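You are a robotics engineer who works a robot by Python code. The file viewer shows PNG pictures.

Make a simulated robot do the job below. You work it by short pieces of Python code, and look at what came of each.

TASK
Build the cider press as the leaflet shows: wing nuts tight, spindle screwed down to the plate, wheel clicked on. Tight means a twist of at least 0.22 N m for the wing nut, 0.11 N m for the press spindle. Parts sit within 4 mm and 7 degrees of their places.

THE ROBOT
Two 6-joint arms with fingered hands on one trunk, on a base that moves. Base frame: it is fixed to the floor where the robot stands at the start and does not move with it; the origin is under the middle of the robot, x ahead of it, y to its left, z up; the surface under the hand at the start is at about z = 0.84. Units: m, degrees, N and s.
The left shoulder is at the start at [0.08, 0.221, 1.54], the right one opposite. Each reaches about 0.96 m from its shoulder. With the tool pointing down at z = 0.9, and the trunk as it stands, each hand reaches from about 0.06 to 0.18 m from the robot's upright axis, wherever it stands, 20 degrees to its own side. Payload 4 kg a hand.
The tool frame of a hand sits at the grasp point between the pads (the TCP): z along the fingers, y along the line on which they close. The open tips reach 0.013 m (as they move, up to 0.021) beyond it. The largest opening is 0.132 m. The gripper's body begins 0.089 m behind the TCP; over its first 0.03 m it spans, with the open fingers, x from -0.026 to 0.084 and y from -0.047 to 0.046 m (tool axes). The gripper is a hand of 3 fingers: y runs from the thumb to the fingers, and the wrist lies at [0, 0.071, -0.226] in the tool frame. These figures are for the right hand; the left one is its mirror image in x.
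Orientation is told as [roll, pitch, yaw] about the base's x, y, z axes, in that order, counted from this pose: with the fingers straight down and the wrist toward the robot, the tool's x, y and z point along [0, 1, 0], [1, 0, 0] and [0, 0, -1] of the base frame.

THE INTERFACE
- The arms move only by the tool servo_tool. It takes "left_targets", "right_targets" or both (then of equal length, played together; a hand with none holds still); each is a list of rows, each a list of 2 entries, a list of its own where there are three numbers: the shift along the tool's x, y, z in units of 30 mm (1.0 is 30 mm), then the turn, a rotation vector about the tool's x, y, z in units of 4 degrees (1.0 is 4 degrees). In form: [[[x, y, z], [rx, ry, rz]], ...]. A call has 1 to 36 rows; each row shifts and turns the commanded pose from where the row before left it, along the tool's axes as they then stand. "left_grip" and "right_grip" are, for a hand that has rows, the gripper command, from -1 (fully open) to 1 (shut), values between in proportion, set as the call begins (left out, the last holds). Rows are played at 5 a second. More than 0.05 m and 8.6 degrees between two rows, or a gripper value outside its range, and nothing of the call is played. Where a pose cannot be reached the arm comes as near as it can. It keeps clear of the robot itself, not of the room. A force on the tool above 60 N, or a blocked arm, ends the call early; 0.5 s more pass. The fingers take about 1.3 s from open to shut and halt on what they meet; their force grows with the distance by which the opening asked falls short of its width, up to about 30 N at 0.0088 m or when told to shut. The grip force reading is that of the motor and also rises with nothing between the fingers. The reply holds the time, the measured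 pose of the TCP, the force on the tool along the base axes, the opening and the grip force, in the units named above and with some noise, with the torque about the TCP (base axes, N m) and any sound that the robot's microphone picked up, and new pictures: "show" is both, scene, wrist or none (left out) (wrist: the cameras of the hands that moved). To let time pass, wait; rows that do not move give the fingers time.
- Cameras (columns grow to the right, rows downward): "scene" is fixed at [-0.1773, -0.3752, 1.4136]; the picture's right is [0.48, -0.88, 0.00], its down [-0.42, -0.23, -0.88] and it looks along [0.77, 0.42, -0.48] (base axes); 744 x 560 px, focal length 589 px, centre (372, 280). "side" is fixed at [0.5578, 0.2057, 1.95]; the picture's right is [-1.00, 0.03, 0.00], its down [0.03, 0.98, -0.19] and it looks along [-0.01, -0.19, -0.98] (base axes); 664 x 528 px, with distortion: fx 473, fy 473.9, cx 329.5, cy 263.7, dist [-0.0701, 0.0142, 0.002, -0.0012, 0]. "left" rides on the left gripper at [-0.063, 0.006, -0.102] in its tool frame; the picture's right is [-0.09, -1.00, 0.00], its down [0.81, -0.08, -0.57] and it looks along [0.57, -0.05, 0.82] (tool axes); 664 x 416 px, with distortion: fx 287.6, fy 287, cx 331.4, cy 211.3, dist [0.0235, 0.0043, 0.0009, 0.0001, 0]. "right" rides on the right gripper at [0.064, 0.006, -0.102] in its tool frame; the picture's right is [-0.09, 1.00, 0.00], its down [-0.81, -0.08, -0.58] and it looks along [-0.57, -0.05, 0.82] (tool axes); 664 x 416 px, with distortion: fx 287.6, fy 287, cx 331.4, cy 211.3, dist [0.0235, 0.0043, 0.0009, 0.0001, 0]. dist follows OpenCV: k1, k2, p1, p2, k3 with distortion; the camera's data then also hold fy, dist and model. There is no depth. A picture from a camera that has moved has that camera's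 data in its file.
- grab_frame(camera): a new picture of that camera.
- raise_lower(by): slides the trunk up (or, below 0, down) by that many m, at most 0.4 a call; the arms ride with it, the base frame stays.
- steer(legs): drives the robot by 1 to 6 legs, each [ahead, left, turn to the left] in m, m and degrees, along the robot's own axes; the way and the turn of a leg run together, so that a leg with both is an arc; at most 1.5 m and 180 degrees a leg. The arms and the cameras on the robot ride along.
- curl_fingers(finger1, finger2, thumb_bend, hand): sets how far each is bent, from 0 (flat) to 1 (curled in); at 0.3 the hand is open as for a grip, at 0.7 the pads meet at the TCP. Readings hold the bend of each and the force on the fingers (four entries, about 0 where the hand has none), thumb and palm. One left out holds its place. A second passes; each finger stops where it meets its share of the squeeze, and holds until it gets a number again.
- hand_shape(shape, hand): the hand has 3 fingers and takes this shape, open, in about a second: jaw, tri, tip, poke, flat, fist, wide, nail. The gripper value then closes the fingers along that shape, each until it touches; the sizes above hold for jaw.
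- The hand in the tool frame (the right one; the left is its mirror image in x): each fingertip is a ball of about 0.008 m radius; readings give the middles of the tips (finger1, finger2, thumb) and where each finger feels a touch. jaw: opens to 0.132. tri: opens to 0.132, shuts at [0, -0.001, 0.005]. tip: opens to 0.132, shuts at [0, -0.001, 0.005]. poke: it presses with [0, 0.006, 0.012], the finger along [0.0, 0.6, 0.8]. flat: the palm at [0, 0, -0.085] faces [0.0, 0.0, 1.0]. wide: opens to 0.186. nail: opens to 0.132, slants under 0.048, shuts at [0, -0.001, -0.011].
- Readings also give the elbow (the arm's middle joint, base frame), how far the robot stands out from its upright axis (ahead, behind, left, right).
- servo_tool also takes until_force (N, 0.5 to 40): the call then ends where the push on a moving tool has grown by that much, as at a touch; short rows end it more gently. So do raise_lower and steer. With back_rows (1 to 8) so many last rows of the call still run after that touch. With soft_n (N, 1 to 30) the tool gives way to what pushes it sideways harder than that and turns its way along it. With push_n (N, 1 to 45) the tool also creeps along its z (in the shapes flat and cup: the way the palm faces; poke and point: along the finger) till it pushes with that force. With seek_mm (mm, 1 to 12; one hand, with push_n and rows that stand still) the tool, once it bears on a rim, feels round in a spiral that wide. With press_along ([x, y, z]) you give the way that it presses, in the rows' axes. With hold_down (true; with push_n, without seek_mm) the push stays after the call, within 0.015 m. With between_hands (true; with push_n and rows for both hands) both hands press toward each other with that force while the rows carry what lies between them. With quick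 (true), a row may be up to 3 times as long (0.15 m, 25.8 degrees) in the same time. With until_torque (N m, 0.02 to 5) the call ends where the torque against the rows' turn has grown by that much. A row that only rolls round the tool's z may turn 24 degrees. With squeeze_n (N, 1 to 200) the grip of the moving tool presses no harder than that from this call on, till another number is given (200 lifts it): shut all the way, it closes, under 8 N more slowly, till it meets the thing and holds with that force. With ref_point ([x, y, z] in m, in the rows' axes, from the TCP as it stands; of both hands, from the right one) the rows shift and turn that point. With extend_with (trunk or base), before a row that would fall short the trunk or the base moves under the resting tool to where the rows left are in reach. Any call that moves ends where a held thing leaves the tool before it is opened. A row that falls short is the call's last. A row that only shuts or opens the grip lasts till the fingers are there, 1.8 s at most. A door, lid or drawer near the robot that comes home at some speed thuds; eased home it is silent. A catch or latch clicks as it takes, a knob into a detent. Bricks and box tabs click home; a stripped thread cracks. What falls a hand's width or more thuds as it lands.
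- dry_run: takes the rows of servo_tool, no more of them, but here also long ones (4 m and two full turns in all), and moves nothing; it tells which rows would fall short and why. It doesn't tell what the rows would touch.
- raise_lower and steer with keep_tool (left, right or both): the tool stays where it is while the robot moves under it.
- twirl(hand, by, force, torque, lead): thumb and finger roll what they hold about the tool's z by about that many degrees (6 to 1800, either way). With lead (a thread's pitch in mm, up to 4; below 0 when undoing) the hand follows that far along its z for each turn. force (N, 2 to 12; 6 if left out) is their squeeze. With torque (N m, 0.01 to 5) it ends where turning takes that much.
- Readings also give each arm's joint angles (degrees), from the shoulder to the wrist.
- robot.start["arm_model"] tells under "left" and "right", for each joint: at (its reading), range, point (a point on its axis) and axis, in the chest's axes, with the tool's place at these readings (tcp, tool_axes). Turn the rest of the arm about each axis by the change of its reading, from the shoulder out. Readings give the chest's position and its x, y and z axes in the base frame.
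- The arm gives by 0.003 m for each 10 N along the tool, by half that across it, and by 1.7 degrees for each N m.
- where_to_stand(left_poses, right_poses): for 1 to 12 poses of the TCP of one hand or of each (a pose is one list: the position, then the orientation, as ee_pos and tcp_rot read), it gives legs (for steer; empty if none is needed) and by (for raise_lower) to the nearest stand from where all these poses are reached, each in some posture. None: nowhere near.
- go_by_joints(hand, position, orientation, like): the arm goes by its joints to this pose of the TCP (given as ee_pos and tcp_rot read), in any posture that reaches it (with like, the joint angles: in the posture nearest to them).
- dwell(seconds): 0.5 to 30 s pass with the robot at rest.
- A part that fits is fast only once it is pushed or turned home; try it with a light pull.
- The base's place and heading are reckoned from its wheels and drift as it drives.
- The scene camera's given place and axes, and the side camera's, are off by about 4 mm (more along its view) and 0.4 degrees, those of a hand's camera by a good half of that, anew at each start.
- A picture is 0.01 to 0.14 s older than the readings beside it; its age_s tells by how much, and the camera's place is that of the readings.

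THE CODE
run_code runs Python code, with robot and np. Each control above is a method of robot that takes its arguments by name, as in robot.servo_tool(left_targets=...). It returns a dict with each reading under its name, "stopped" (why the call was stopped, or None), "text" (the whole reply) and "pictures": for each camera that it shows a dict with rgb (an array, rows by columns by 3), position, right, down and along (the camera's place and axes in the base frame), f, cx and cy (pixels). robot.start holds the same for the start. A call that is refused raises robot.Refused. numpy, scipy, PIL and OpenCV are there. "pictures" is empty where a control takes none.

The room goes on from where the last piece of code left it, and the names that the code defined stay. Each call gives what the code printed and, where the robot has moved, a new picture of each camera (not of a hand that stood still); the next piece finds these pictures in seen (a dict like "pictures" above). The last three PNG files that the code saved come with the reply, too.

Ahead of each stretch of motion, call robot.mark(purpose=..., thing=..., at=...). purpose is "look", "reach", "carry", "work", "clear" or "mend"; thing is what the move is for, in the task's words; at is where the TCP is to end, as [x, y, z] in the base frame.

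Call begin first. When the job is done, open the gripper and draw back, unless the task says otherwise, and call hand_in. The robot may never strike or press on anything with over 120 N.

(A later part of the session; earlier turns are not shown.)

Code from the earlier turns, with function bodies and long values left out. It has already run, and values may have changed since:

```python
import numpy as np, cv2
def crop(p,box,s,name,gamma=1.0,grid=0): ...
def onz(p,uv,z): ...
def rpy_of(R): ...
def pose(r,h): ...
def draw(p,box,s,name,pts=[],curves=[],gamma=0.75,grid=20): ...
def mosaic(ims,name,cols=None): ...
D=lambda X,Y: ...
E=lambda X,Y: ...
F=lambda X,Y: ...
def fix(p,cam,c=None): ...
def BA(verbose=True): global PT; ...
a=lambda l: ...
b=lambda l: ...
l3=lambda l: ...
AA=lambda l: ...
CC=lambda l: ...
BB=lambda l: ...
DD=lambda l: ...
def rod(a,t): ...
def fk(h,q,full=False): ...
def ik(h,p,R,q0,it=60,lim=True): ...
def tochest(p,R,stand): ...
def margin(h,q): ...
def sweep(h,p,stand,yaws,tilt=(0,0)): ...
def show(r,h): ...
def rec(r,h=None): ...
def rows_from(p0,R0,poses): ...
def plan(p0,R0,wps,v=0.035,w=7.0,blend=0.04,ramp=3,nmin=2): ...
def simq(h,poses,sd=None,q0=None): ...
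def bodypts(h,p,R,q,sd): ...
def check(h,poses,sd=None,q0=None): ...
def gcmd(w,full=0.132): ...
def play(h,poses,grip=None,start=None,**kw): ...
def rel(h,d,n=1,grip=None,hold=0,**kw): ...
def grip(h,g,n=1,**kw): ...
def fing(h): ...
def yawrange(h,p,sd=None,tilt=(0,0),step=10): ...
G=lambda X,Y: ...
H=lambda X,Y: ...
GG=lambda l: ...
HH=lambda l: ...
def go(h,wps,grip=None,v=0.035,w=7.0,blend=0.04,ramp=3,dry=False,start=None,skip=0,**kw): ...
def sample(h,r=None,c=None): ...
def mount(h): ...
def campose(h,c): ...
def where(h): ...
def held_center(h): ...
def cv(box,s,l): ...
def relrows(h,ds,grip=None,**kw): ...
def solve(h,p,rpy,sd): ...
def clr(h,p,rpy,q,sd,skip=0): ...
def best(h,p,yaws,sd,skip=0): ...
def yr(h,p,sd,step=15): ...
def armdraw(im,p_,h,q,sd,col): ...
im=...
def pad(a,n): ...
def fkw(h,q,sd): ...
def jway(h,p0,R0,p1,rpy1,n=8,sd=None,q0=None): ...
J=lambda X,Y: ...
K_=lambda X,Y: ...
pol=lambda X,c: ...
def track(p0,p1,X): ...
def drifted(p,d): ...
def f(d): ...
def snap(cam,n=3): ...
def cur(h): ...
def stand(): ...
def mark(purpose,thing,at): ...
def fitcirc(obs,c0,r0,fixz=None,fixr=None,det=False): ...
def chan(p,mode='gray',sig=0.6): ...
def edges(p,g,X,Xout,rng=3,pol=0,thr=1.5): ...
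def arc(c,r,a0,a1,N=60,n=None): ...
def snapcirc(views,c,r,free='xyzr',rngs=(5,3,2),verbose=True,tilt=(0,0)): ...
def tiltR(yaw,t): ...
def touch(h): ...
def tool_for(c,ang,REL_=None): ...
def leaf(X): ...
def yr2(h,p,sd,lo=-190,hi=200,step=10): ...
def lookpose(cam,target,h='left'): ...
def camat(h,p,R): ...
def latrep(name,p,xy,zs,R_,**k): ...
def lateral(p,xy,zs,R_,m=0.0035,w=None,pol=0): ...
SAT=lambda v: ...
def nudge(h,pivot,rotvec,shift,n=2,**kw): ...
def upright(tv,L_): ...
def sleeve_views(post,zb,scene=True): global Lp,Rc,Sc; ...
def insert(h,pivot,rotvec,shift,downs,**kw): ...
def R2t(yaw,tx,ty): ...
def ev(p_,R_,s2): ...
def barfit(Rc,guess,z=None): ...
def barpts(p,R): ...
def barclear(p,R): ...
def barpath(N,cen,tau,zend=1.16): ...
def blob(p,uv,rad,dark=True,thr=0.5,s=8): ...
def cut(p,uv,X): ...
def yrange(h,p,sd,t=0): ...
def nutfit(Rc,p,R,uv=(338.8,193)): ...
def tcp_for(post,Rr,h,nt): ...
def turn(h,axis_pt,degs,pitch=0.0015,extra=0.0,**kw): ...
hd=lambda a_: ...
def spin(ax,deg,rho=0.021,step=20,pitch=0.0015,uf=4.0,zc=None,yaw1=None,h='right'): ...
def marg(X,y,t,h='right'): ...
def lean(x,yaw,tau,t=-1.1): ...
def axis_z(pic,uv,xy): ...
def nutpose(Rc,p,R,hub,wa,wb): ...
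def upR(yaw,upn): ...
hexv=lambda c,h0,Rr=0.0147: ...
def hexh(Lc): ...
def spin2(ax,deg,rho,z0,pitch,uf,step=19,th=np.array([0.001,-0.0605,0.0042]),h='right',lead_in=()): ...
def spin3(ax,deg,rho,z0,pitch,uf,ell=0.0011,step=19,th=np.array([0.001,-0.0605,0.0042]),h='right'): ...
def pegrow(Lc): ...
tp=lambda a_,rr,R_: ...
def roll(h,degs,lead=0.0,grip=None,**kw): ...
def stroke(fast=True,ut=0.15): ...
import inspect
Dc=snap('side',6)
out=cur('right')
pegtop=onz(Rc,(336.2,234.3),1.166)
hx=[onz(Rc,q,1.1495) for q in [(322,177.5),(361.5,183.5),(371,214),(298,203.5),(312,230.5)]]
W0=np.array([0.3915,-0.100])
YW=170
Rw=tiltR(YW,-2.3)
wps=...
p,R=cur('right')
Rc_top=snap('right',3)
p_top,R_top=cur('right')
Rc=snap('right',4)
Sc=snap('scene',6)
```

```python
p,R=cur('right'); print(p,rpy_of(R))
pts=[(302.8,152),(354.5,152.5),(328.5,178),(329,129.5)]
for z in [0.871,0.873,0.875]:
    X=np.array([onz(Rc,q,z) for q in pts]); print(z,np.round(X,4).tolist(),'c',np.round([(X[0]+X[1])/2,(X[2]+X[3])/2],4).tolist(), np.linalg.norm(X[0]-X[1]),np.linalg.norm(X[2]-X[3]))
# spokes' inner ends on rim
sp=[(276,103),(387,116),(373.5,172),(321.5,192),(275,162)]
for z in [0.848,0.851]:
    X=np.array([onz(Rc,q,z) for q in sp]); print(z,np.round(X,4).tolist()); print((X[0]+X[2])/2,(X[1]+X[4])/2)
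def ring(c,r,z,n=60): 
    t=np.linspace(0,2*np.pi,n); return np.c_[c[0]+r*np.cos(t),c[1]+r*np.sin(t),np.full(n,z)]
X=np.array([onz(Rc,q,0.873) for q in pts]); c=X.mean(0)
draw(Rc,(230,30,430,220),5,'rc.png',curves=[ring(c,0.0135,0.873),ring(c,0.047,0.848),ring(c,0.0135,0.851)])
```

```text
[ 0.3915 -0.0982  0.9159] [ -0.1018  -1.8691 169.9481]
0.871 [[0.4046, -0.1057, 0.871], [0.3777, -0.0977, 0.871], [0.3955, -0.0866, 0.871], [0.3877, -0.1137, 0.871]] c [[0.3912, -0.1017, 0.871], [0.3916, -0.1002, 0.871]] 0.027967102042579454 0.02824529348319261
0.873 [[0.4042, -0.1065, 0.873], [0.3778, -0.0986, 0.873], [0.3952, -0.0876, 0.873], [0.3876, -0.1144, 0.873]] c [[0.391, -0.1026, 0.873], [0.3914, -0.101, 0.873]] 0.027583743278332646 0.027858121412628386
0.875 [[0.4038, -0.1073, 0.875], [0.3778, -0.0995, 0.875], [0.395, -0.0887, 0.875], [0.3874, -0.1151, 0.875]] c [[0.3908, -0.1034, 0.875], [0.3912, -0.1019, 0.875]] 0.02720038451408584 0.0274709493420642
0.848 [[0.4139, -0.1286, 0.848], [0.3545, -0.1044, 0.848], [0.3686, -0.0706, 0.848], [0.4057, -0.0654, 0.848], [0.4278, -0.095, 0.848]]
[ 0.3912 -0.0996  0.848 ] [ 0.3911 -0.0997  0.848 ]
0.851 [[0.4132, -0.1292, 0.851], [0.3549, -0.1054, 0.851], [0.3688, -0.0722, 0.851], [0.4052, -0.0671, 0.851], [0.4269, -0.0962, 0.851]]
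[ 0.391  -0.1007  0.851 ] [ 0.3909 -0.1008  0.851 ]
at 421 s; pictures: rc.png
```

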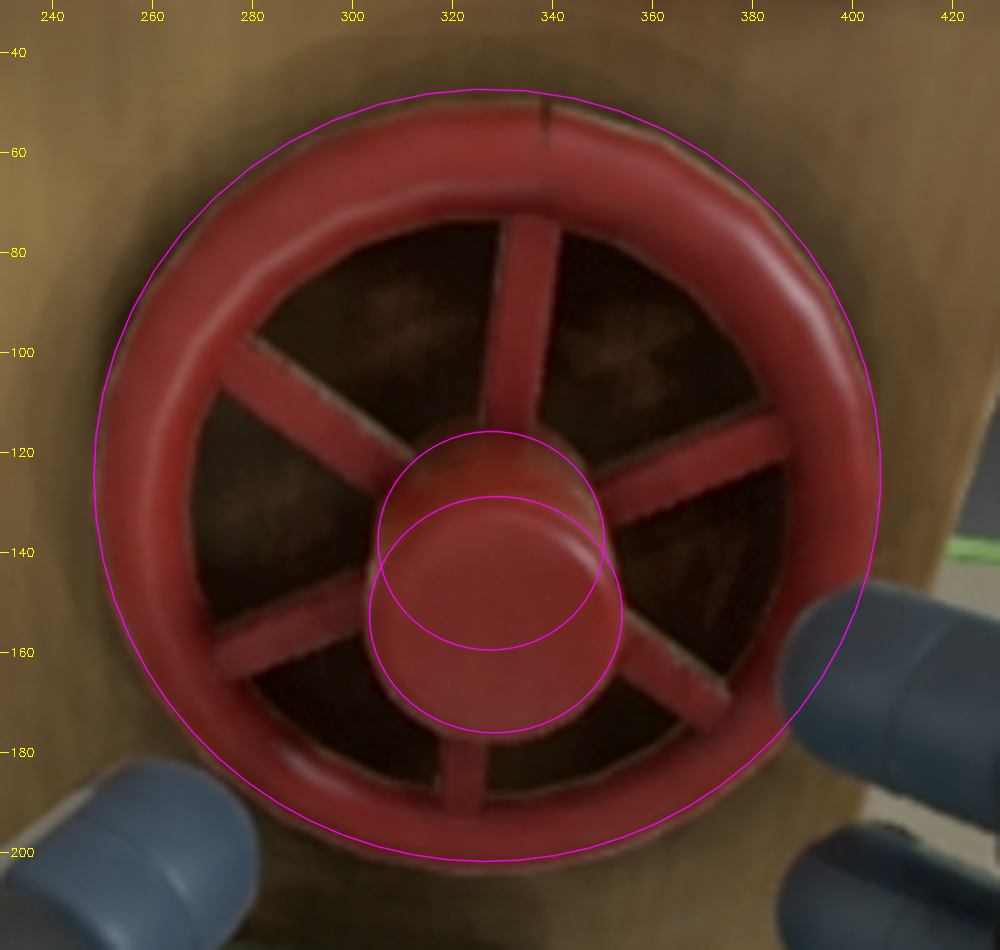

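```python
W0=np.array([0.3912,-0.1008])
Rw=tiltR(YW,-2.4)
tgt=np.r_[W0,0.8630]-Rw@np.array([0.0010,0.0015,0.0045])
print(tgt)
mark('reach','wheel',list(tgt))
r=go('right',[(tgt,Rw)],v=0.016)
Rc=snap('right',3); Sc=snap('scene',6)
p,R=cur('right'); print(p,rpy_of(R))
crop(Rc,(230,90,430,280),5,'rc.png',0.7,20)
crop(Sc,(355,135,425,245),9,'sc.png',0.7,10)
```

```text
[ 0.393  -0.1001  0.8674]
rows 7 unreach [] min margin 40 post clear 0.113 q end [ -66.  -15.   91.  -35.  -57. -113.]
t=422.9 stopped: None | pos [ 0.3923 -0.0999  0.8666] rot [-0.1, -2.6, 170.3] F [-0.1, -0.3, -0.7] M [-0.02, 0.04, 0.01] w 0.0449 gf 0.0
    right joints allow a turn about the tool's z of: [110.0, -40.0]
[ 0.3933 -0.1004  0.867 ] [ -0.0987  -2.8219 169.8876]
at 423 s; pictures: scene, right, side, rc.png, sc.png
```

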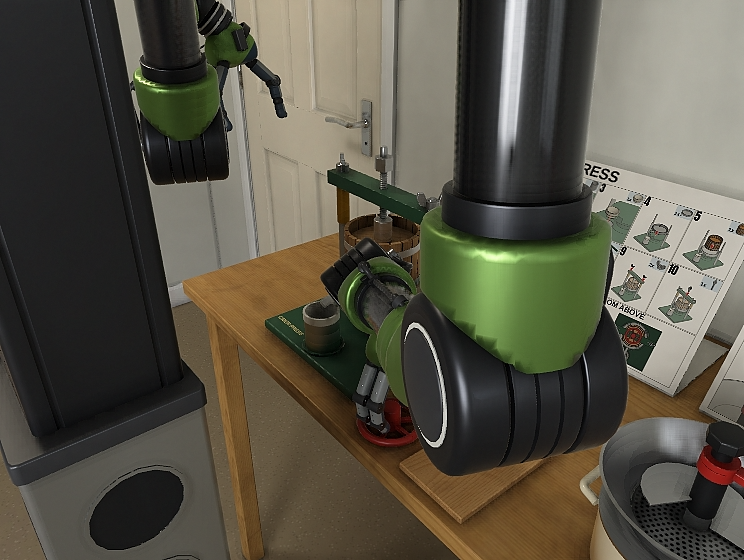

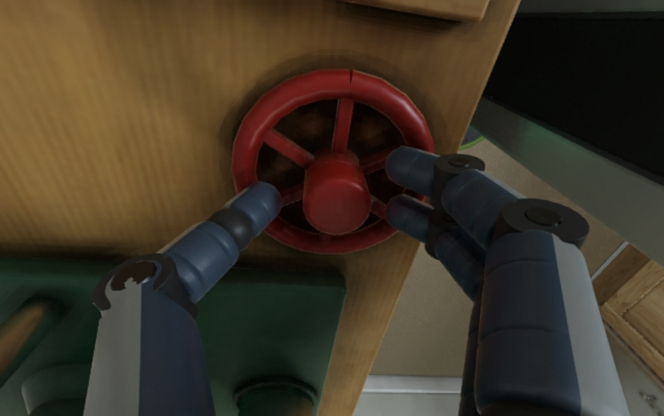

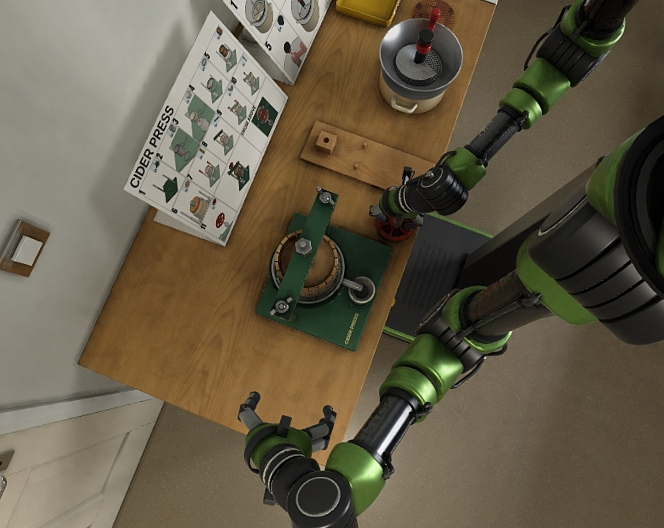

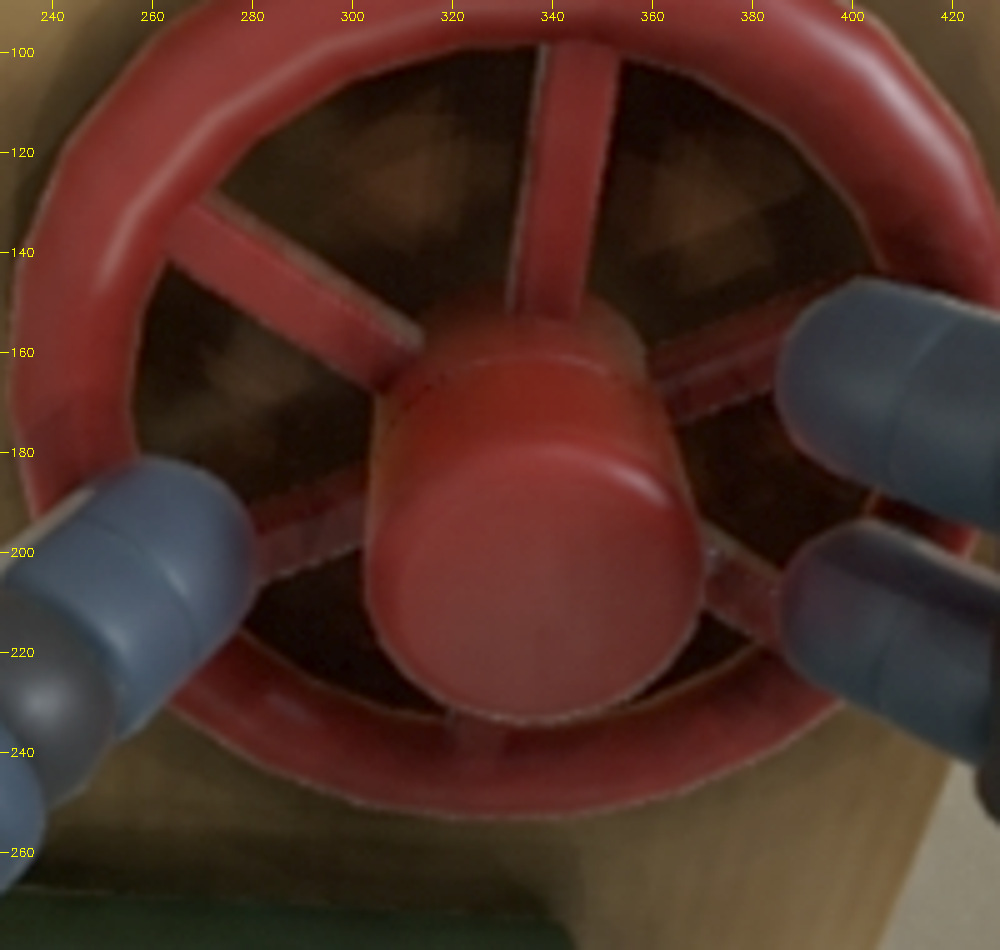

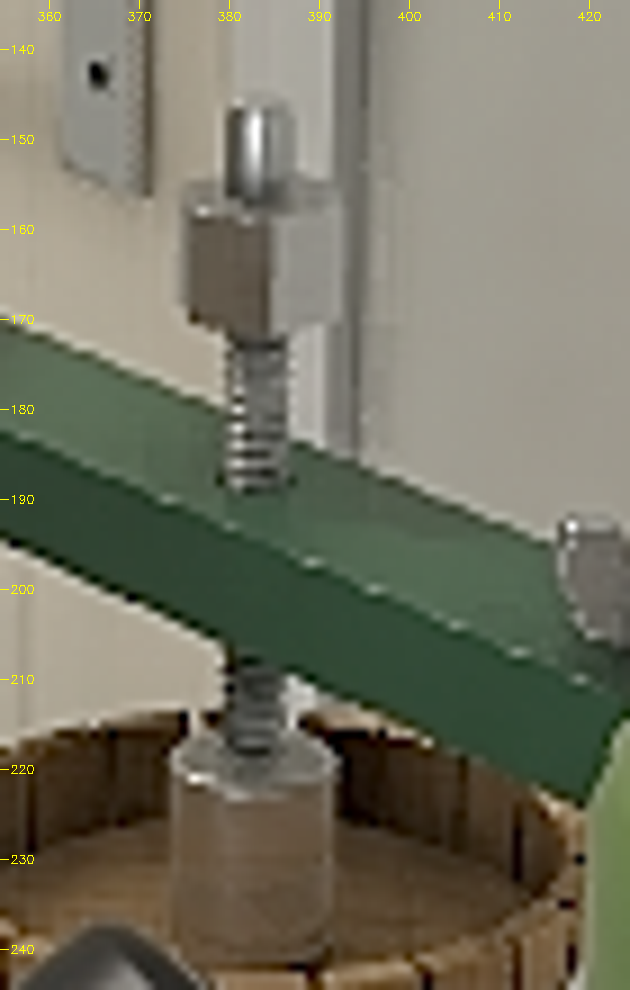

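```python
Sc=snap('scene',16)
crop(Sc,(368,204,398,228),28,'tip.png',0.7,2)
Sc_sp=Sc
mark('reach','wheel',list(np.round(cur('right')[0],4)))
r=grip('right',gcmd(0.016))
print(r['right_fingertips'],r['right_touch'],r['right_finger forces'])
Rc=snap('right',3)
crop(Rc,(230,90,430,280),5,'rc.png',0.7,20)
```

```text
t=424.2 stopped: None | pos [ 0.3911 -0.0989  0.8662] rot [-0.1, -2.6, 170.3] F [-0.1, -0.8, 0.6] M [-0.04, 0.01, 0.0] w 0.0244 gf 23.6
    right joints allow a turn about the tool's z of: [110.0, -40.0]
[[0.0117, 0.0174, 0.004], [-0.012, 0.0184, 0.004], [-0.0005, -0.0164, 0.0019]] [[0.0089, 0.0138, 0.0048], [-0.0078, 0.0136, 0.0041], [0.0001, -0.0119, 0.0027]] [9.6, 8.3, 0.0, 0.0, 17.8, 0.0]
at 424 s; pictures: scene, right, side, tip.png, rc.png
```

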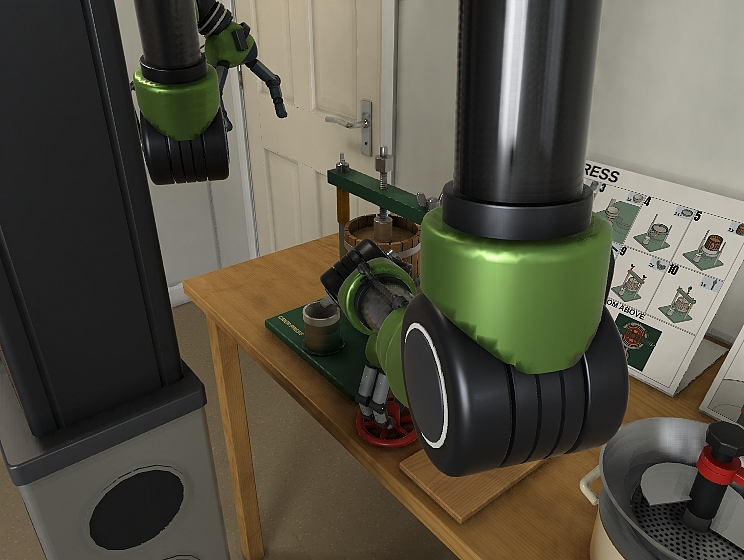

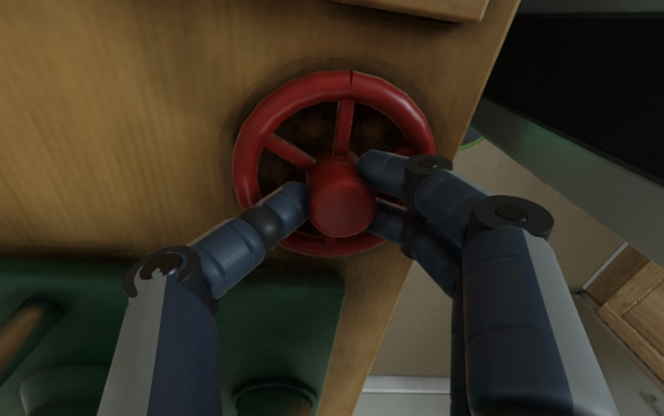

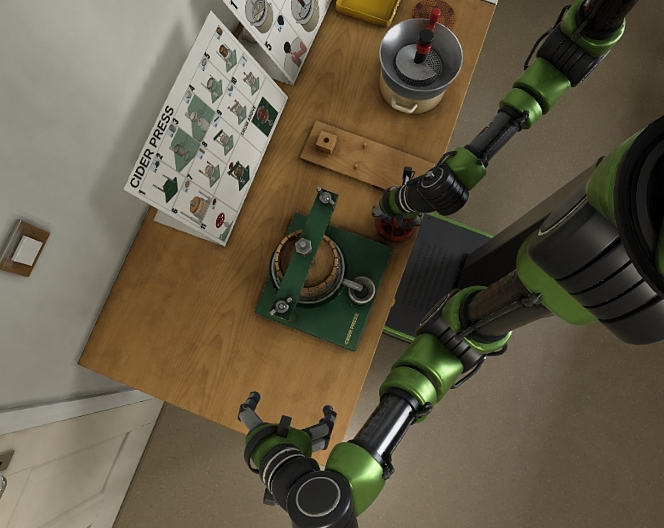

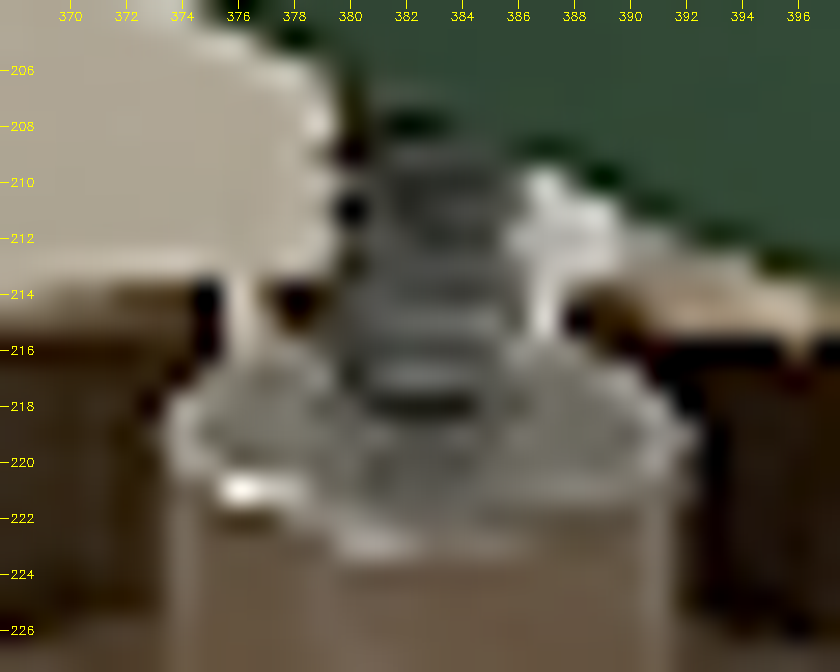

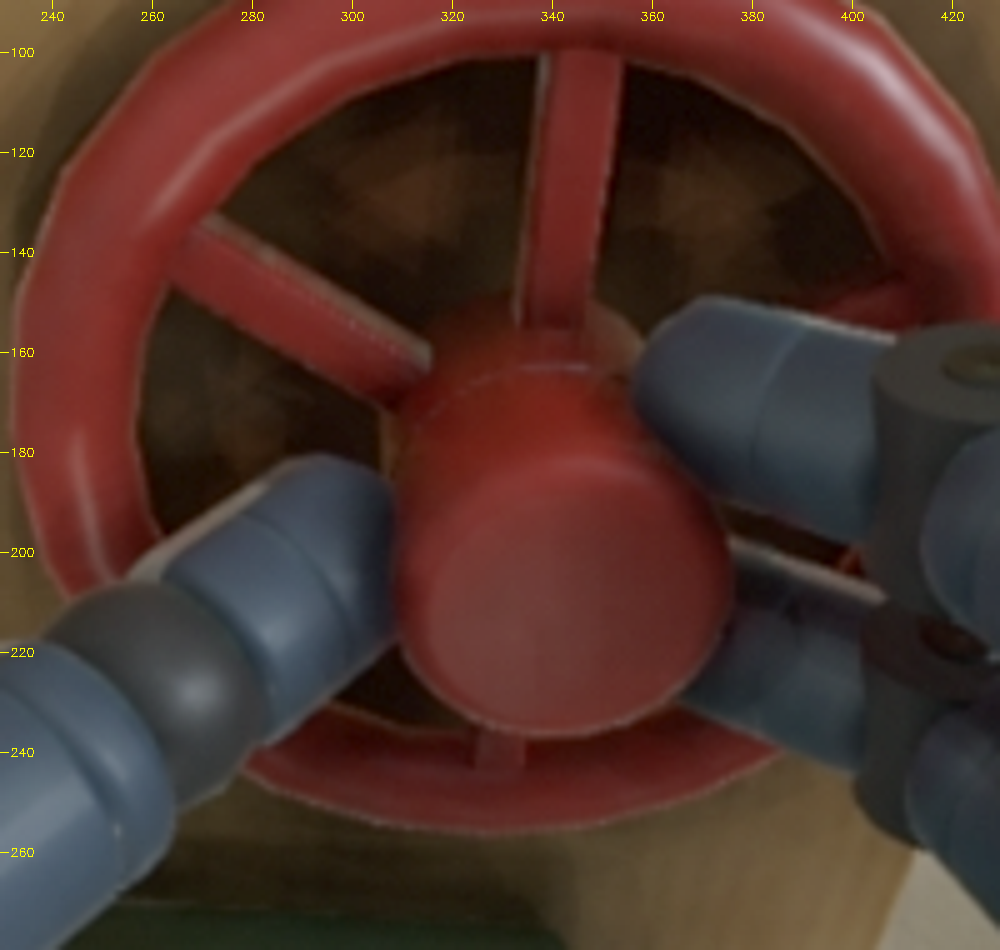

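```python
Rc_w0=Rc
p,R=cur('right')
mark('carry','wheel',[0.602,0.0245,1.20])
r=go('right',[((p[0],p[1],0.93),None),((0.408,-0.091,1.04),None)],v=0.03)
Rc=snap('right',6); Sc=snap('scene',4); Lc=snap('left',4)
p,R=cur('right'); print(p,rpy_of(R)); print(r['right_fingertips'],r['right_finger forces'])
crop(Rc,(220,55,450,275),4,'rc.png',0.7,20)
```

```text
rows 9 unreach [] min margin 27 post clear 0.100 q end [ -65.  -14.  120.  -28.  -82. -130.]
t=426.6 stopped: None | pos [ 0.4081 -0.0898  1.0391] rot [-0.1, -2.6, 170.3] F [0.1, 0.2, -1.6] M [0.01, -0.04, 0.0] w 0.0237 gf 27.4
    right joints allow a turn about the tool's z of: [50.0, -30.0]
[ 0.4084 -0.0914  1.0396] [ -0.0383  -2.7478 169.8988]
[[0.0117, 0.0174, 0.004], [-0.012, 0.0184, 0.004], [-0.0005, -0.0164, 0.0019]] [11.8, 11.4, 0.0, 0.1, 22.1, 0.0]
at 427 s; pictures: scene, right, side, rc.png
```

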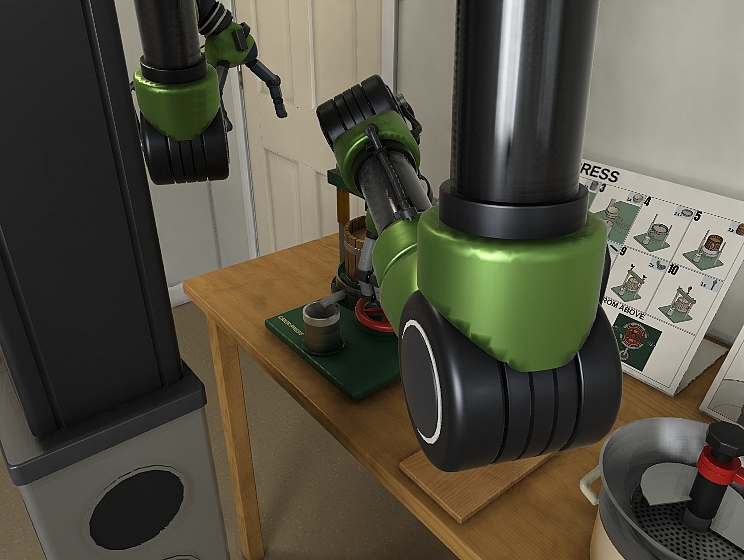

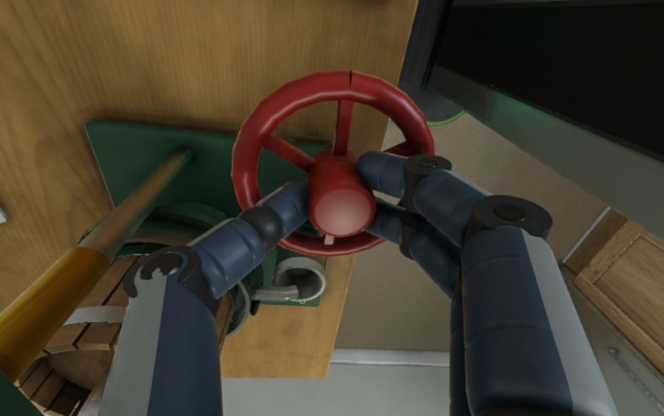

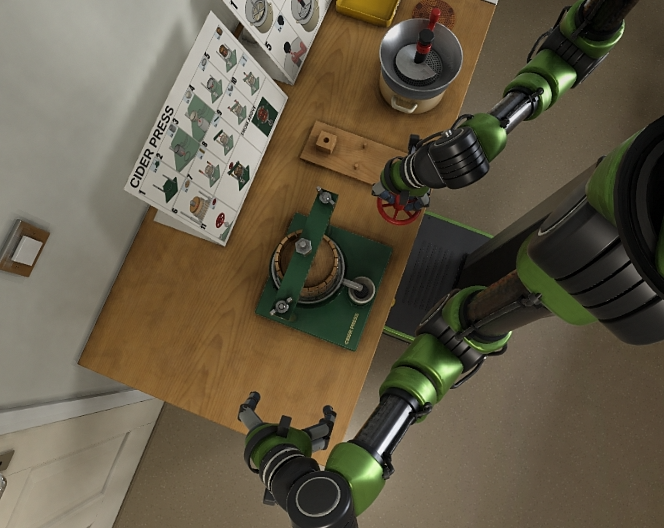

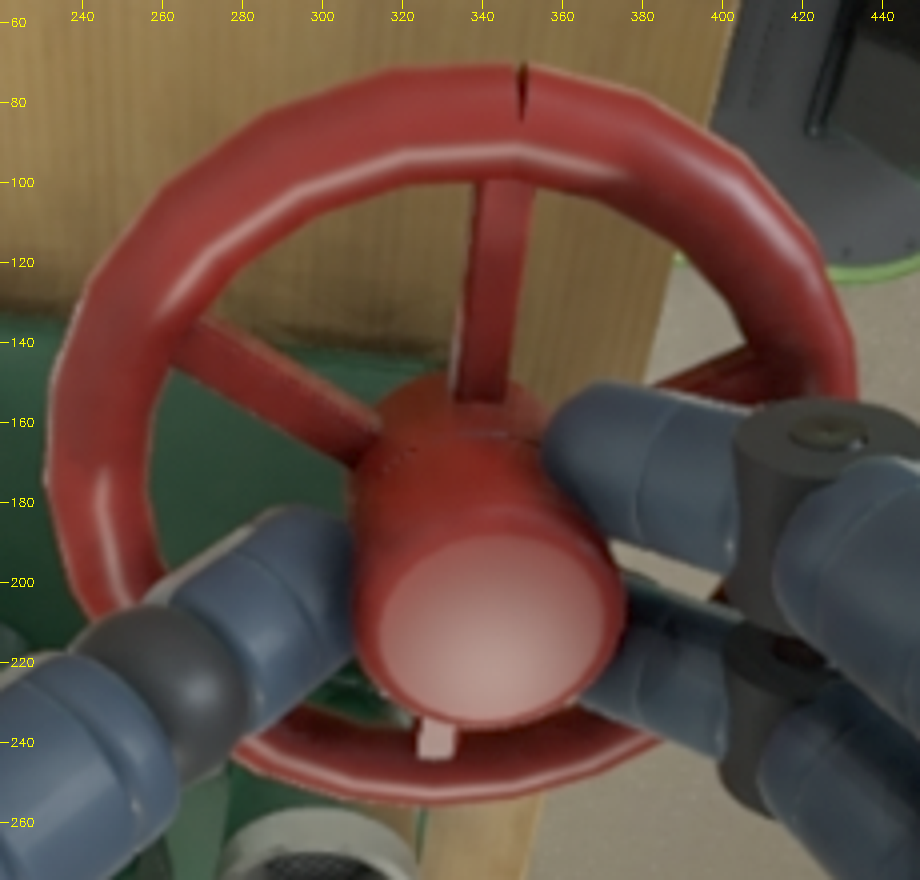

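```python
import cv2
from scipy.optimize import least_squares
from scipy.ndimage import map_coordinates, gaussian_filter
def raydir(pic,uv):
    o=np.array(pic['position'],float); X=np.array(onz(pic,uv,o[2]-0.1)); d=X-o; return o,d/np.linalg.norm(d)
def redmap(pic):
    im=gaussian_filter(np.asarray(pic['rgb']).astype(float),(0.6,0.6,0))+4
    return (im[...,0]-im[...,1])/(im.sum(-1))
def edge_on(m,q,n,L=4):
    t=np.arange(-L,L+.01,0.25); v=map_coordinates(m,[q[1]+t*n[1],q[0]+t*n[0]],order=1)
    g=-np.gradient(v); i=np.argmax(g[2:-2])+2
    w=np.clip(g[max(i-4,0):i+5],0,None)**2
    return np.array(q)+n*np.sum(w*t[max(i-4,0):i+5])/w.sum()
def wheel_pts(pic,guess):
    m=redmap(pic); out={}
    for k,(c,lst,sg) in guess.items():
        o=[]
        for q in lst:
            n=np.array(q,float)-c; n=n/np.linalg.norm(n)*sg
            o.append(edge_on(m,np.array(q,float),n,3))
        out[k]=np.array(o)
    return out
cz=lambda X,Y:(220+X/4-0.5,55+Y/4-0.5)
guess={'out':(np.array([333,170.]),[cz(*q) for q in [(48,470),(50,420),(55,370),(70,320),(90,272),(125,228),(165,185),(215,148),(265,115),(330,90),(395,68),(460,66),(585,78),(645,92),(695,120),(745,152),(785,198),(820,245),(840,292),(855,340),(60,540),(75,590),(260,773),(330,795),(380,800),(430,803),(500,798),(560,785),(620,762)]],1),
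 'in':(np.array([333,172.]),[cz(*q) for q in [(148,500),(148,450),(155,400),(225,290),(270,250),(320,220),(370,198),(420,186),(580,190),(630,205),(675,235),(710,280),(735,320),(155,550)]],-1),
 'hub':(np.array([342,208.]),[cz(*q) for q in [(356,600),(357,640),(368,675),(390,700),(480,727),(520,724),(560,710),(590,688),(612,660),(624,620),(622,580)]],1)}
wp=wheel_pts(Rc,guess)
pT,RT=cur('right')
def tor_res(o,d,c,ax,Rm,n=720):
    e1=np.cross(ax,[1,0,0]);e1/=np.linalg.norm(e1);e2=np.cross(ax,e1)
    t=np.linspace(0,2*np.pi,n,endpoint=False); Pp=c+Rm*(np.outer(np.cos(t),e1)+np.outer(np.sin(t),e2))-o
    return np.min(np.linalg.norm(Pp-np.outer(Pp@d,d),axis=1))
def fitwheel(pic,wp,c0,Rm=0.0412,hh=0.022,free_h=True):
    rays={k:[raydir(pic,q) for q in v] for k,v in wp.items()}
    def res(x):
        c=c0+x[:3]*1e-3; ax=np.array([x[3]*0.01745,x[4]*0.01745,1]); ax/=np.linalg.norm(ax)
        rr=[tor_res(o,d,c,ax,Rm)-x[5]*1e-3 for k in('out','in') for o,d in rays[k]]
        rr+=[tor_res(o,d,c+ax*x[6]*1e-3,ax,x[7]*1e-3)-0.002 for o,d in rays['hub']]
        rr=np.array(rr)*1e3
        return np.r_[rr,(x[6]-hh*1e3)*(0.1 if free_h else 10)]
    s=least_squares(res,[0,0,0,0,0,5.8,hh*1e3,12],loss='soft_l1',f_scale=0.3,diff_step=None,x_scale=1.0)
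    return s
c0=np.r_[pT[:2],pT[2]-0.019]
for fh in (True,False):
    s=fitwheel(Rc,wp,c0,free_h=fh); print(np.round(s.x,2),np.round(np.std(s.fun),3))
    c=c0+s.x[:3]*1e-3; ax=np.array([s.x[3]*0.01745,s.x[4]*0.01745,1]); ax/=np.linalg.norm(ax)
    print('tool c',RT.T@(c-pT),'axis tool',RT.T@ax)
crop(Rc,(220,55,450,275),4,'rc.png',0.7,20)
im=cv2.imread('rc.png')
for k,v in wp.items():
    for q in v: cv2.circle(im,(int((q[0]-220+0.5)*4),int((q[1]-55+0.5)*4)),2,(0,255,0),-1)
cv2.imwrite('rc.png',im)
```

```text
code166:14: RuntimeWarning: invalid value encountered in divide
  return np.array(q)+n*np.sum(w*t[max(i-4,0):i+5])/w.sum()
Traceback (most recent call last):
  File "code166", line 46, in <module>
    s=fitwheel(Rc,wp,c0,free_h=fh); print(np.round(s.x,2),np.round(np.std(s.fun),3))
  File "code166", line 42, in fitwheel
    s=least_squares(res,[0,0,0,0,0,5.8,hh*1e3,12],loss='soft_l1',f_scale=0.3,diff_step=None,x_scale=1.0)
ValueError: Residuals are not finite in the initial point.
at 427 s; pictures: none, as the robot has not moved
```

```python
wp={k:v[np.isfinite(v).all(1)] for k,v in wp.items()}
for fh in (True,False):
    s=fitwheel(Rc,wp,c0,free_h=fh); print(np.round(s.x,2),np.round(np.std(s.fun),3))
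    c=c0+s.x[:3]*1e-3; ax=np.array([s.x[3]*0.01745,s.x[4]*0.01745,1]); ax/=np.linalg.norm(ax)
    print('tool c',RT.T@(c-pT),'axis tool',RT.T@ax)
print(np.round(s.fun,2))
crop(Rc,(220,55,450,275),4,'rc.png',0.7,20)
im=cv2.imread('rc.png')
for k,v in wp.items():
    for q in v: cv2.circle(im,(int((q[0]-220+0.5)*4),int((q[1]-55+0.5)*4)),2,(0,255,0),-1)
cv2.imwrite('rc.png',im)
```

```text
[-2.41 -1.05  2.7  -4.33  1.54  4.96 18.02 15.9 ] 0.479
tool c [0.0015 0.0014 0.0164] axis tool [-0.0138  0.1266 -0.9919]
[-2.45 -1.12  3.1  -4.59  2.01  4.93 22.   12.82] 0.438
tool c [0.0015 0.0015 0.016 ] axis tool [-0.021   0.1323 -0.991 ]
[ 0.4   0.28 -0.41 -0.45 -0.05 -0.28  0.25  0.    0.36  0.02  0.28 -0.02 -0.43 -0.08 -0.39 -0.08 -0.3   0.33 -0.08  0.15  0.05  0.26  0.21 -0.   -0.43  0.05 -0.09 -0.05  0.06  1.24  0.31  0.09 -0.06 -0.07 -0.36 -0.13
 -0.27 -0.   -0.01 -0.08  0.09 -0.09  0.58 -0.28 -0.58  0.22  0.4   0.79  0.87 -0.33 -0.41 -0.6  -1.92  0.02]
at 427 s; pictures: rc.png
```

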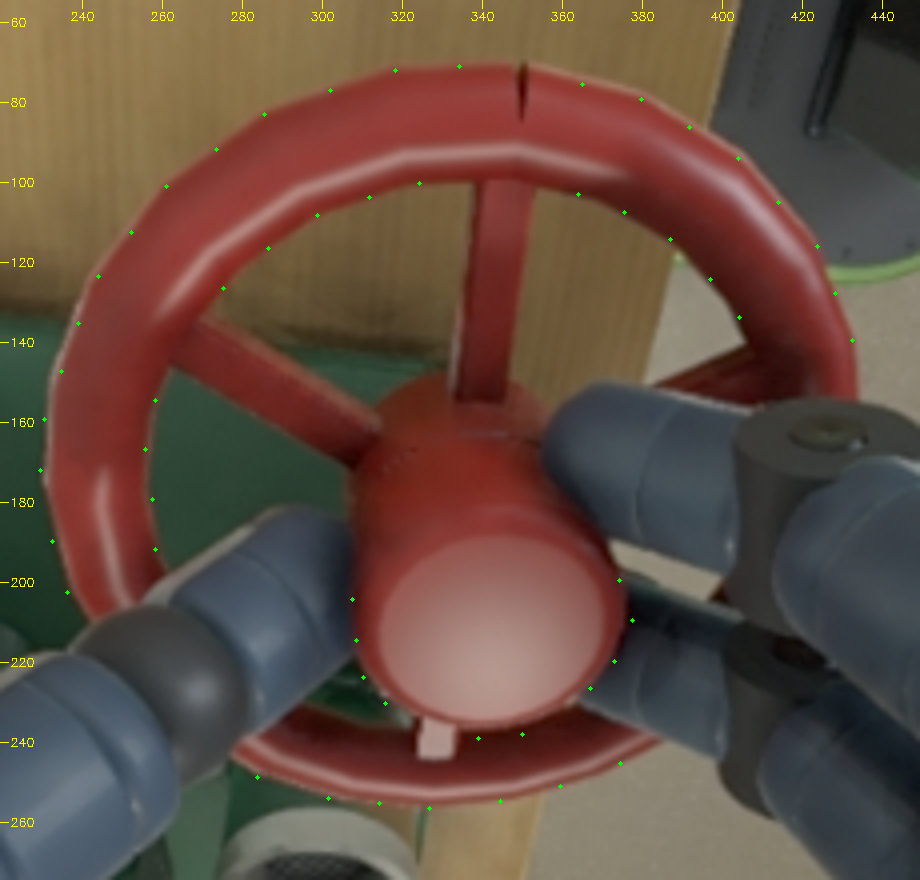

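```python
c5=lambda X,Y:(230+X/5-0.5,90+Y/5-0.5)
flat={'out':np.array([c5(*q) for q in [(10,380),(15,300),(55,150),(175,0),(20,450),(40,515),(170,715),(250,770),(360,805),(500,820),(620,812),(740,775),(835,710),(997,190),(840,0)]]+[(351.5,69.2),(319,70.3)]),
 'in':np.array([c5(*q) for q in [(128,380),(135,450),(160,270),(250,155),(350,85),(480,48),(630,57),(780,120),(860,220),(885,270)]]),
 'hub':np.array([c5(*q) for q in [(364,570),(372,620),(400,670),(450,708),(530,722),(610,708),(670,665),(700,610),(707,570)]])}
wp2=dict(wp); wp2['hub']=np.array([cz(*q) for q in [(355,610),(357,640),(368,675),(390,700),(480,727),(520,724),(560,710),(590,688),(612,660),(624,620),(624,590)]])
def show(s):
    c=c0+s.x[:3]*1e-3; ax=np.array([s.x[3]*0.01745,s.x[4]*0.01745,1]); ax/=np.linalg.norm(ax)
    ct,at=RT.T@(c-pT),RT.T@ax
    print(np.round(s.x,2),np.round(np.std(s.fun),3),'c',ct,'ax',at,'hubtop',ct+at*0.022,'bottom',ct-at*0.006); return ct,at
for nm,w in (('flat',flat),('held',wp2)):
    for fh in (True,False):
        print(nm,end=' '); ct,at=show(fitwheel(Rc,w,c0,free_h=fh))
print('vertical in tool',RT.T@np.array([0,0,1.]))
crop(Lc,(150,150,420,400),3,'lc.png',0.8,20)
```

```text
flat [-1.81 -1.4   0.76  0.27 -0.02  5.25 23.71 11.72] 0.37 c [0.0017 0.0007 0.0183] ax [-0.0012  0.0433 -0.9991] hubtop [ 0.0017  0.0016 -0.0037] bottom [0.0017 0.0004 0.0243]
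flat [-1.87 -1.45  1.47  0.4   0.77  5.2  22.   12.06] 0.406 c [0.0018 0.0007 0.0176] ax [-0.0151  0.0433 -0.9989] hubtop [ 0.0014  0.0017 -0.0044] bottom [0.0019 0.0005 0.0236]
held [-2.34 -1.07  2.86 -3.35  1.54  4.95 24.66 15.53] 0.298 c [0.0015 0.0013 0.0162] ax [-0.0168  0.1099 -0.9938] hubtop [ 0.0011  0.0038 -0.0056] bottom [0.0016 0.0007 0.0222]
held [-2.46 -1.2   3.7  -4.24  2.5   4.87 22.01 16.4 ] 0.406 c [0.0016 0.0015 0.0154] ax [-0.0306  0.1278 -0.9913] hubtop [ 0.001   0.0043 -0.0064] bottom [0.0018 0.0007 0.0213]
vertical in tool [-0.0007  0.0479 -0.9988]
at 427 s; pictures: lc.png
```

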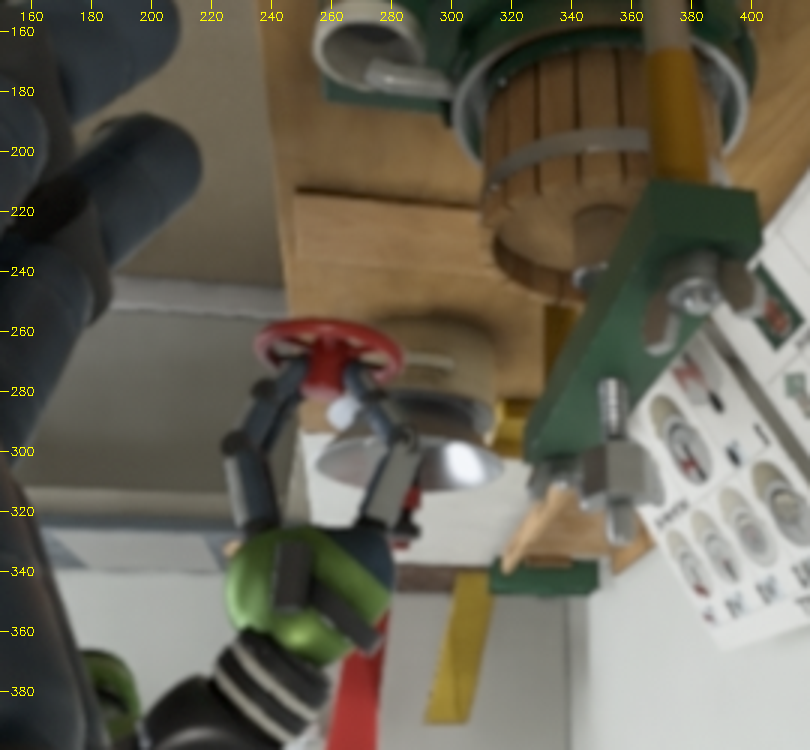

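```python
def fitwheel2(pic,wp,x0=(-2,-1,2,-3,0)):
    rays={k:[raydir(pic,q) for q in v] for k,v in wp.items()}
    def res(x):
        c=c0+x[:3]*1e-3; ax=np.array([x[3]*0.01745,x[4]*0.01745,1]); ax/=np.linalg.norm(ax)
        rr=[tor_res(o,d,c,ax,0.0412)-0.0051 for k in('out','in') for o,d in rays[k]]
        cc=c+ax*0.0237
        for o,d in rays['hub']:
            X=o+d*((cc-o)@ax)/(d@ax); sg=1 if np.linalg.norm(X-cc)>0.01172 else -1
            rr.append(2*(sg*tor_res(o,d,cc,ax,0.01172)-0.002))
        return np.array(rr)*1e3
    return least_squares(res,x0,loss='soft_l1',f_scale=0.4)
for nm,w in (('flat',flat),('held',wp2)):
    s=fitwheel2(Rc,w); print(nm,end=' '); ct,at=show(s)
print(np.round(s.fun,2))
```

```text
flat [-1.77 -1.38  0.82  0.22 -0.22] 0.396 c [0.0017 0.0006 0.0182] ax [ 0.0024  0.0436 -0.999 ] hubtop [ 0.0017  0.0016 -0.0037] bottom [0.0017 0.0004 0.0242]
held [-2.28 -0.94  2.26 -3.43  1.25] 0.326 c [0.0013 0.0013 0.0168] ax [-0.0116  0.1103 -0.9938] hubtop [ 0.0011  0.0037 -0.005 ] bottom [0.0014 0.0006 0.0228]
[ 0.52  0.31 -0.46 -0.57 -0.22 -0.5   0.02 -0.25  0.13 -0.19  0.1  -0.16 -0.47 -0.07 -0.35 -0.02 -0.23  0.39 -0.05  0.15  0.29  0.59  0.59  0.28 -0.24  0.16 -0.1  -0.16 -0.14  0.9   0.08 -0.03 -0.02 -0.02 -0.33 -0.13
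 -0.32 -0.25 -0.31 -0.43 -0.29 -0.46  0.09 -0.07 -0.29  0.2   0.15 -0.62 -0.16  0.23  0.21  0.07 -0.55 -0.66]
at 427 s; pictures: none, as the robot has not moved
```

```python
axw=np.array([-0.010,0.112,-0.9936]); axw/=np.linalg.norm(axw)
mouth=np.array([0.0014,0.0006,0.0228])
crop(Rc_top,(280,120,390,230),8,'rt.png',0.8,10)
PEG=np.array([0.6010,0.0245,1.166])
for yw in (150,160,170):
    Rv=upR(yw,axw); print(yw,Rv@axw,rpy_of(Rv))
    tgt=PEG+[0,0,0.010]-Rv@mouth
    wps=[((0.47,-0.05,1.205),Rv),((tgt[0]-0.03,tgt[1]-0.018,1.215),Rv),(tgt,Rv),(tgt-[0,0,0.027],Rv)]
    _=go('right',wps,dry=True,v=0.03)
print(p_top)
```

```text
150 [-0. -0.  1.] [ -0.5766  -6.431  150.0324]
rows 15 unreach [7] min margin 0 post clear 0.099 q end [ -59.   29.   90.  -31. -102. -124.]
160 [0. 0. 1.] [ -0.5766  -6.431  160.0324]
rows 15 unreach [] min margin 4 post clear 0.099 q end [ -59.   28.   91.  -27.  -98. -133.]
170 [0. 0. 1.] [ -0.5766  -6.431  170.0324]
rows 15 unreach [] min margin 7 post clear 0.099 q end [ -58.   27.   93.  -23.  -94. -141.]
[0.6006 0.024  1.1942]
at 427 s; pictures: rt.png
```

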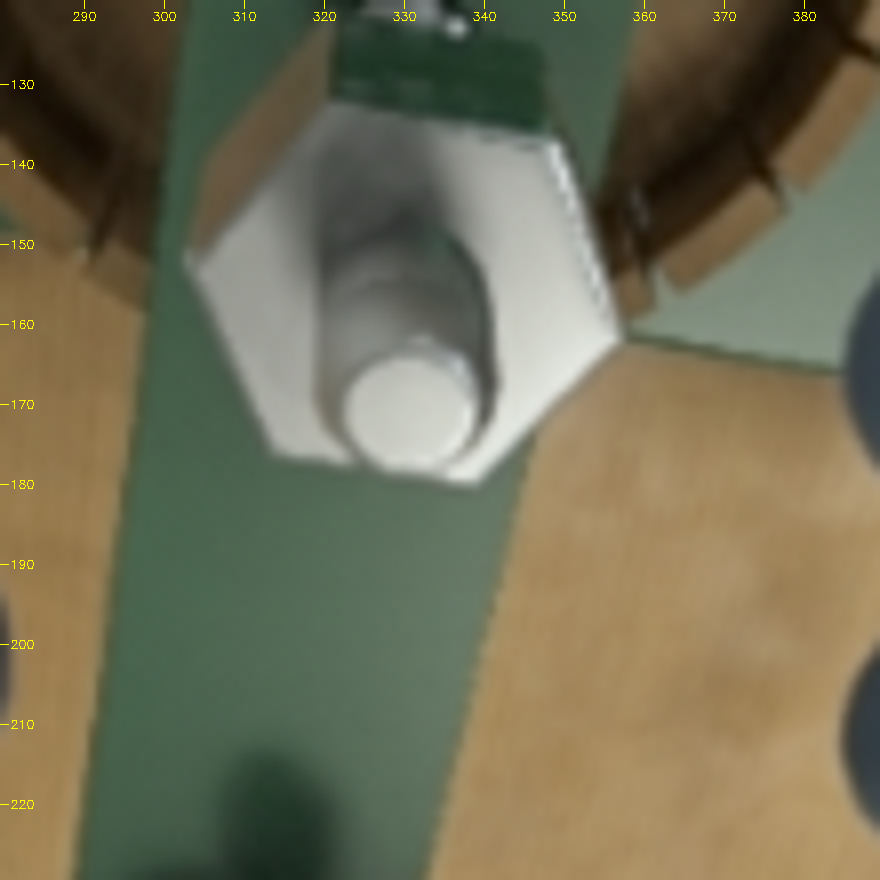

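```python
print('peg',onz(Rc_top,(330.6,171.2),1.166), 'hex',np.mean([onz(Rc_top,q,1.1495) for q in [(321,132.3),(348.7,136.8),(357.3,162),(339,180),(314,176),(303.2,153)]],0))
PEG=np.array([0.6008,0.0243,1.166])
Rv=upR(170,axw)
tgt=PEG+[0,0,0.008]-Rv@mouth; print(tgt)
wps=[((0.485,-0.043,1.195),Rv),((tgt[0]-0.035,tgt[1]-0.021,1.210),Rv),(tgt,Rv)]
_=go('right',wps,dry=True,v=0.03)
mark('carry','wheel',list(tgt))
r=go('right',wps,v=0.03)
Rc=snap('right',6); Lc=snap('left',6); Sc=snap('scene',4)
p,R=cur('right'); print(p,rpy_of(R),'mouth',p+R@mouth,'axis',R@axw)
crop(Rc,(220,55,450,275),4,'rc.png',0.7,20)
crop(Lc,(300,260,410,380),8,'lc.png',0.8,10)
```

```text
peg [0.6012 0.0232 1.166 ] hex [0.6011 0.0231 1.1495]
[0.6041 0.0249 1.1966]
rows 14 unreach [] min margin 9 post clear 0.095 q end [ -58.   29.   95.  -23.  -98. -143.]
rows 14 unreach [] min margin 9 post clear 0.095 q end [ -58.   29.   95.  -23.  -98. -143.]
Traceback (most recent call last):
  File "code171", line 9, in <module>
    r=go('right',wps,v=0.03)
  File "code13", line 6, in go
    return play(h,poses,grip,start=st_,**kw)
  File "code9", line 74, in play
    r=rec(robot.servo_tool(**a,**kw),h)
  File "code9", line 12, in rec
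    if h: show(r,h)
          ~~~~^^^^^
TypeError: show() takes 1 positional argument but 2 were given
at 430 s; pictures: scene, right, side
```

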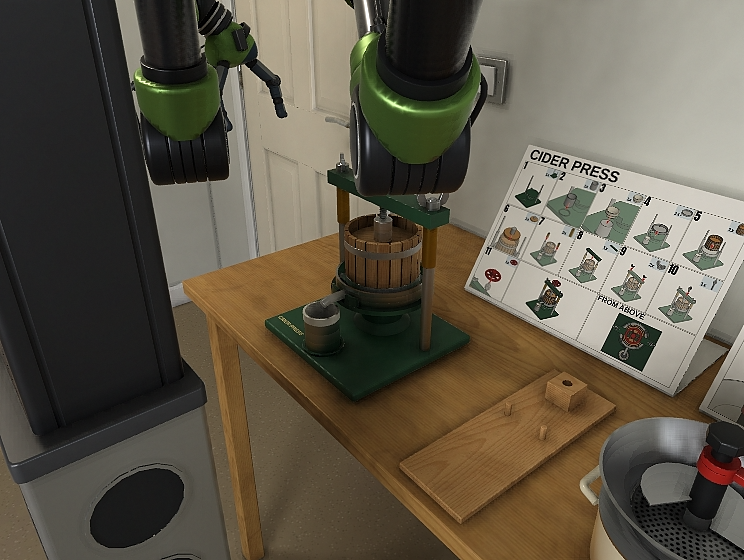

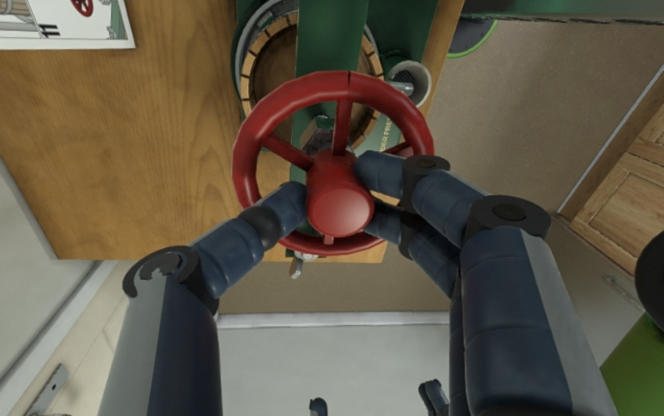

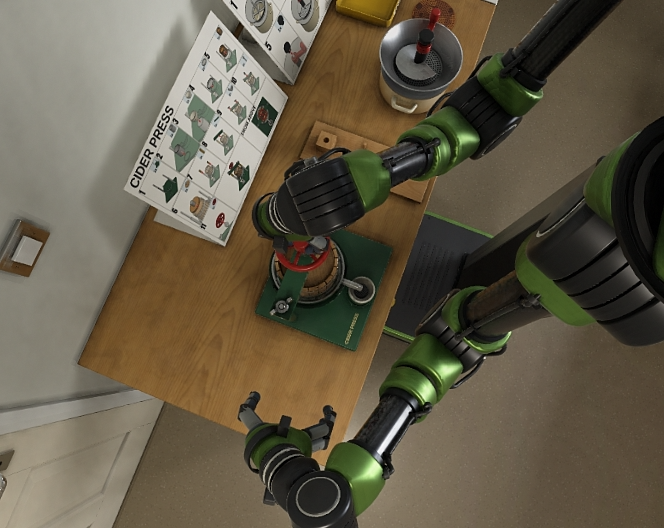

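```python
showfit=show
def show(r,h):
    print('t=%.1f stopped: %s | pos %s rot %s F %s M %s w %s gf %s'%(r['clock'],r['stopped'],r[h+'_ee_pos'],r[h+'_tcp_rot'],r[h+'_contact_force'],r[h+'_moment'],r[h+'_width'],r[h+'_finger_force']))
    std=('clock','left_','right_','trunk','robot x','stands','chest','right joints','left joints')
    for l in r['text'].split('\n'):
        if not l.startswith(std): print('   ',l)
Rc=snap('right',6); Lc=snap('left',6); Sc=snap('scene',4)
p,R=cur('right'); print(p,rpy_of(R),'mouth',p+R@mouth,'axis',R@axw)
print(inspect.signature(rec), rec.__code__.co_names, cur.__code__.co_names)
crop(Rc,(270,80,390,200),8,'rc.png',0.7,10)
crop(Lc,(300,260,410,380),8,'lc.png',0.8,10)
```

```text
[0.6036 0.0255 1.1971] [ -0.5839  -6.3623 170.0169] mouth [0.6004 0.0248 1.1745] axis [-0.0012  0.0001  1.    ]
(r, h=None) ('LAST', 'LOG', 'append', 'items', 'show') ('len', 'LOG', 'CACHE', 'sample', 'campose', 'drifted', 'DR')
at 430 s; pictures: rc.png, lc.png
```

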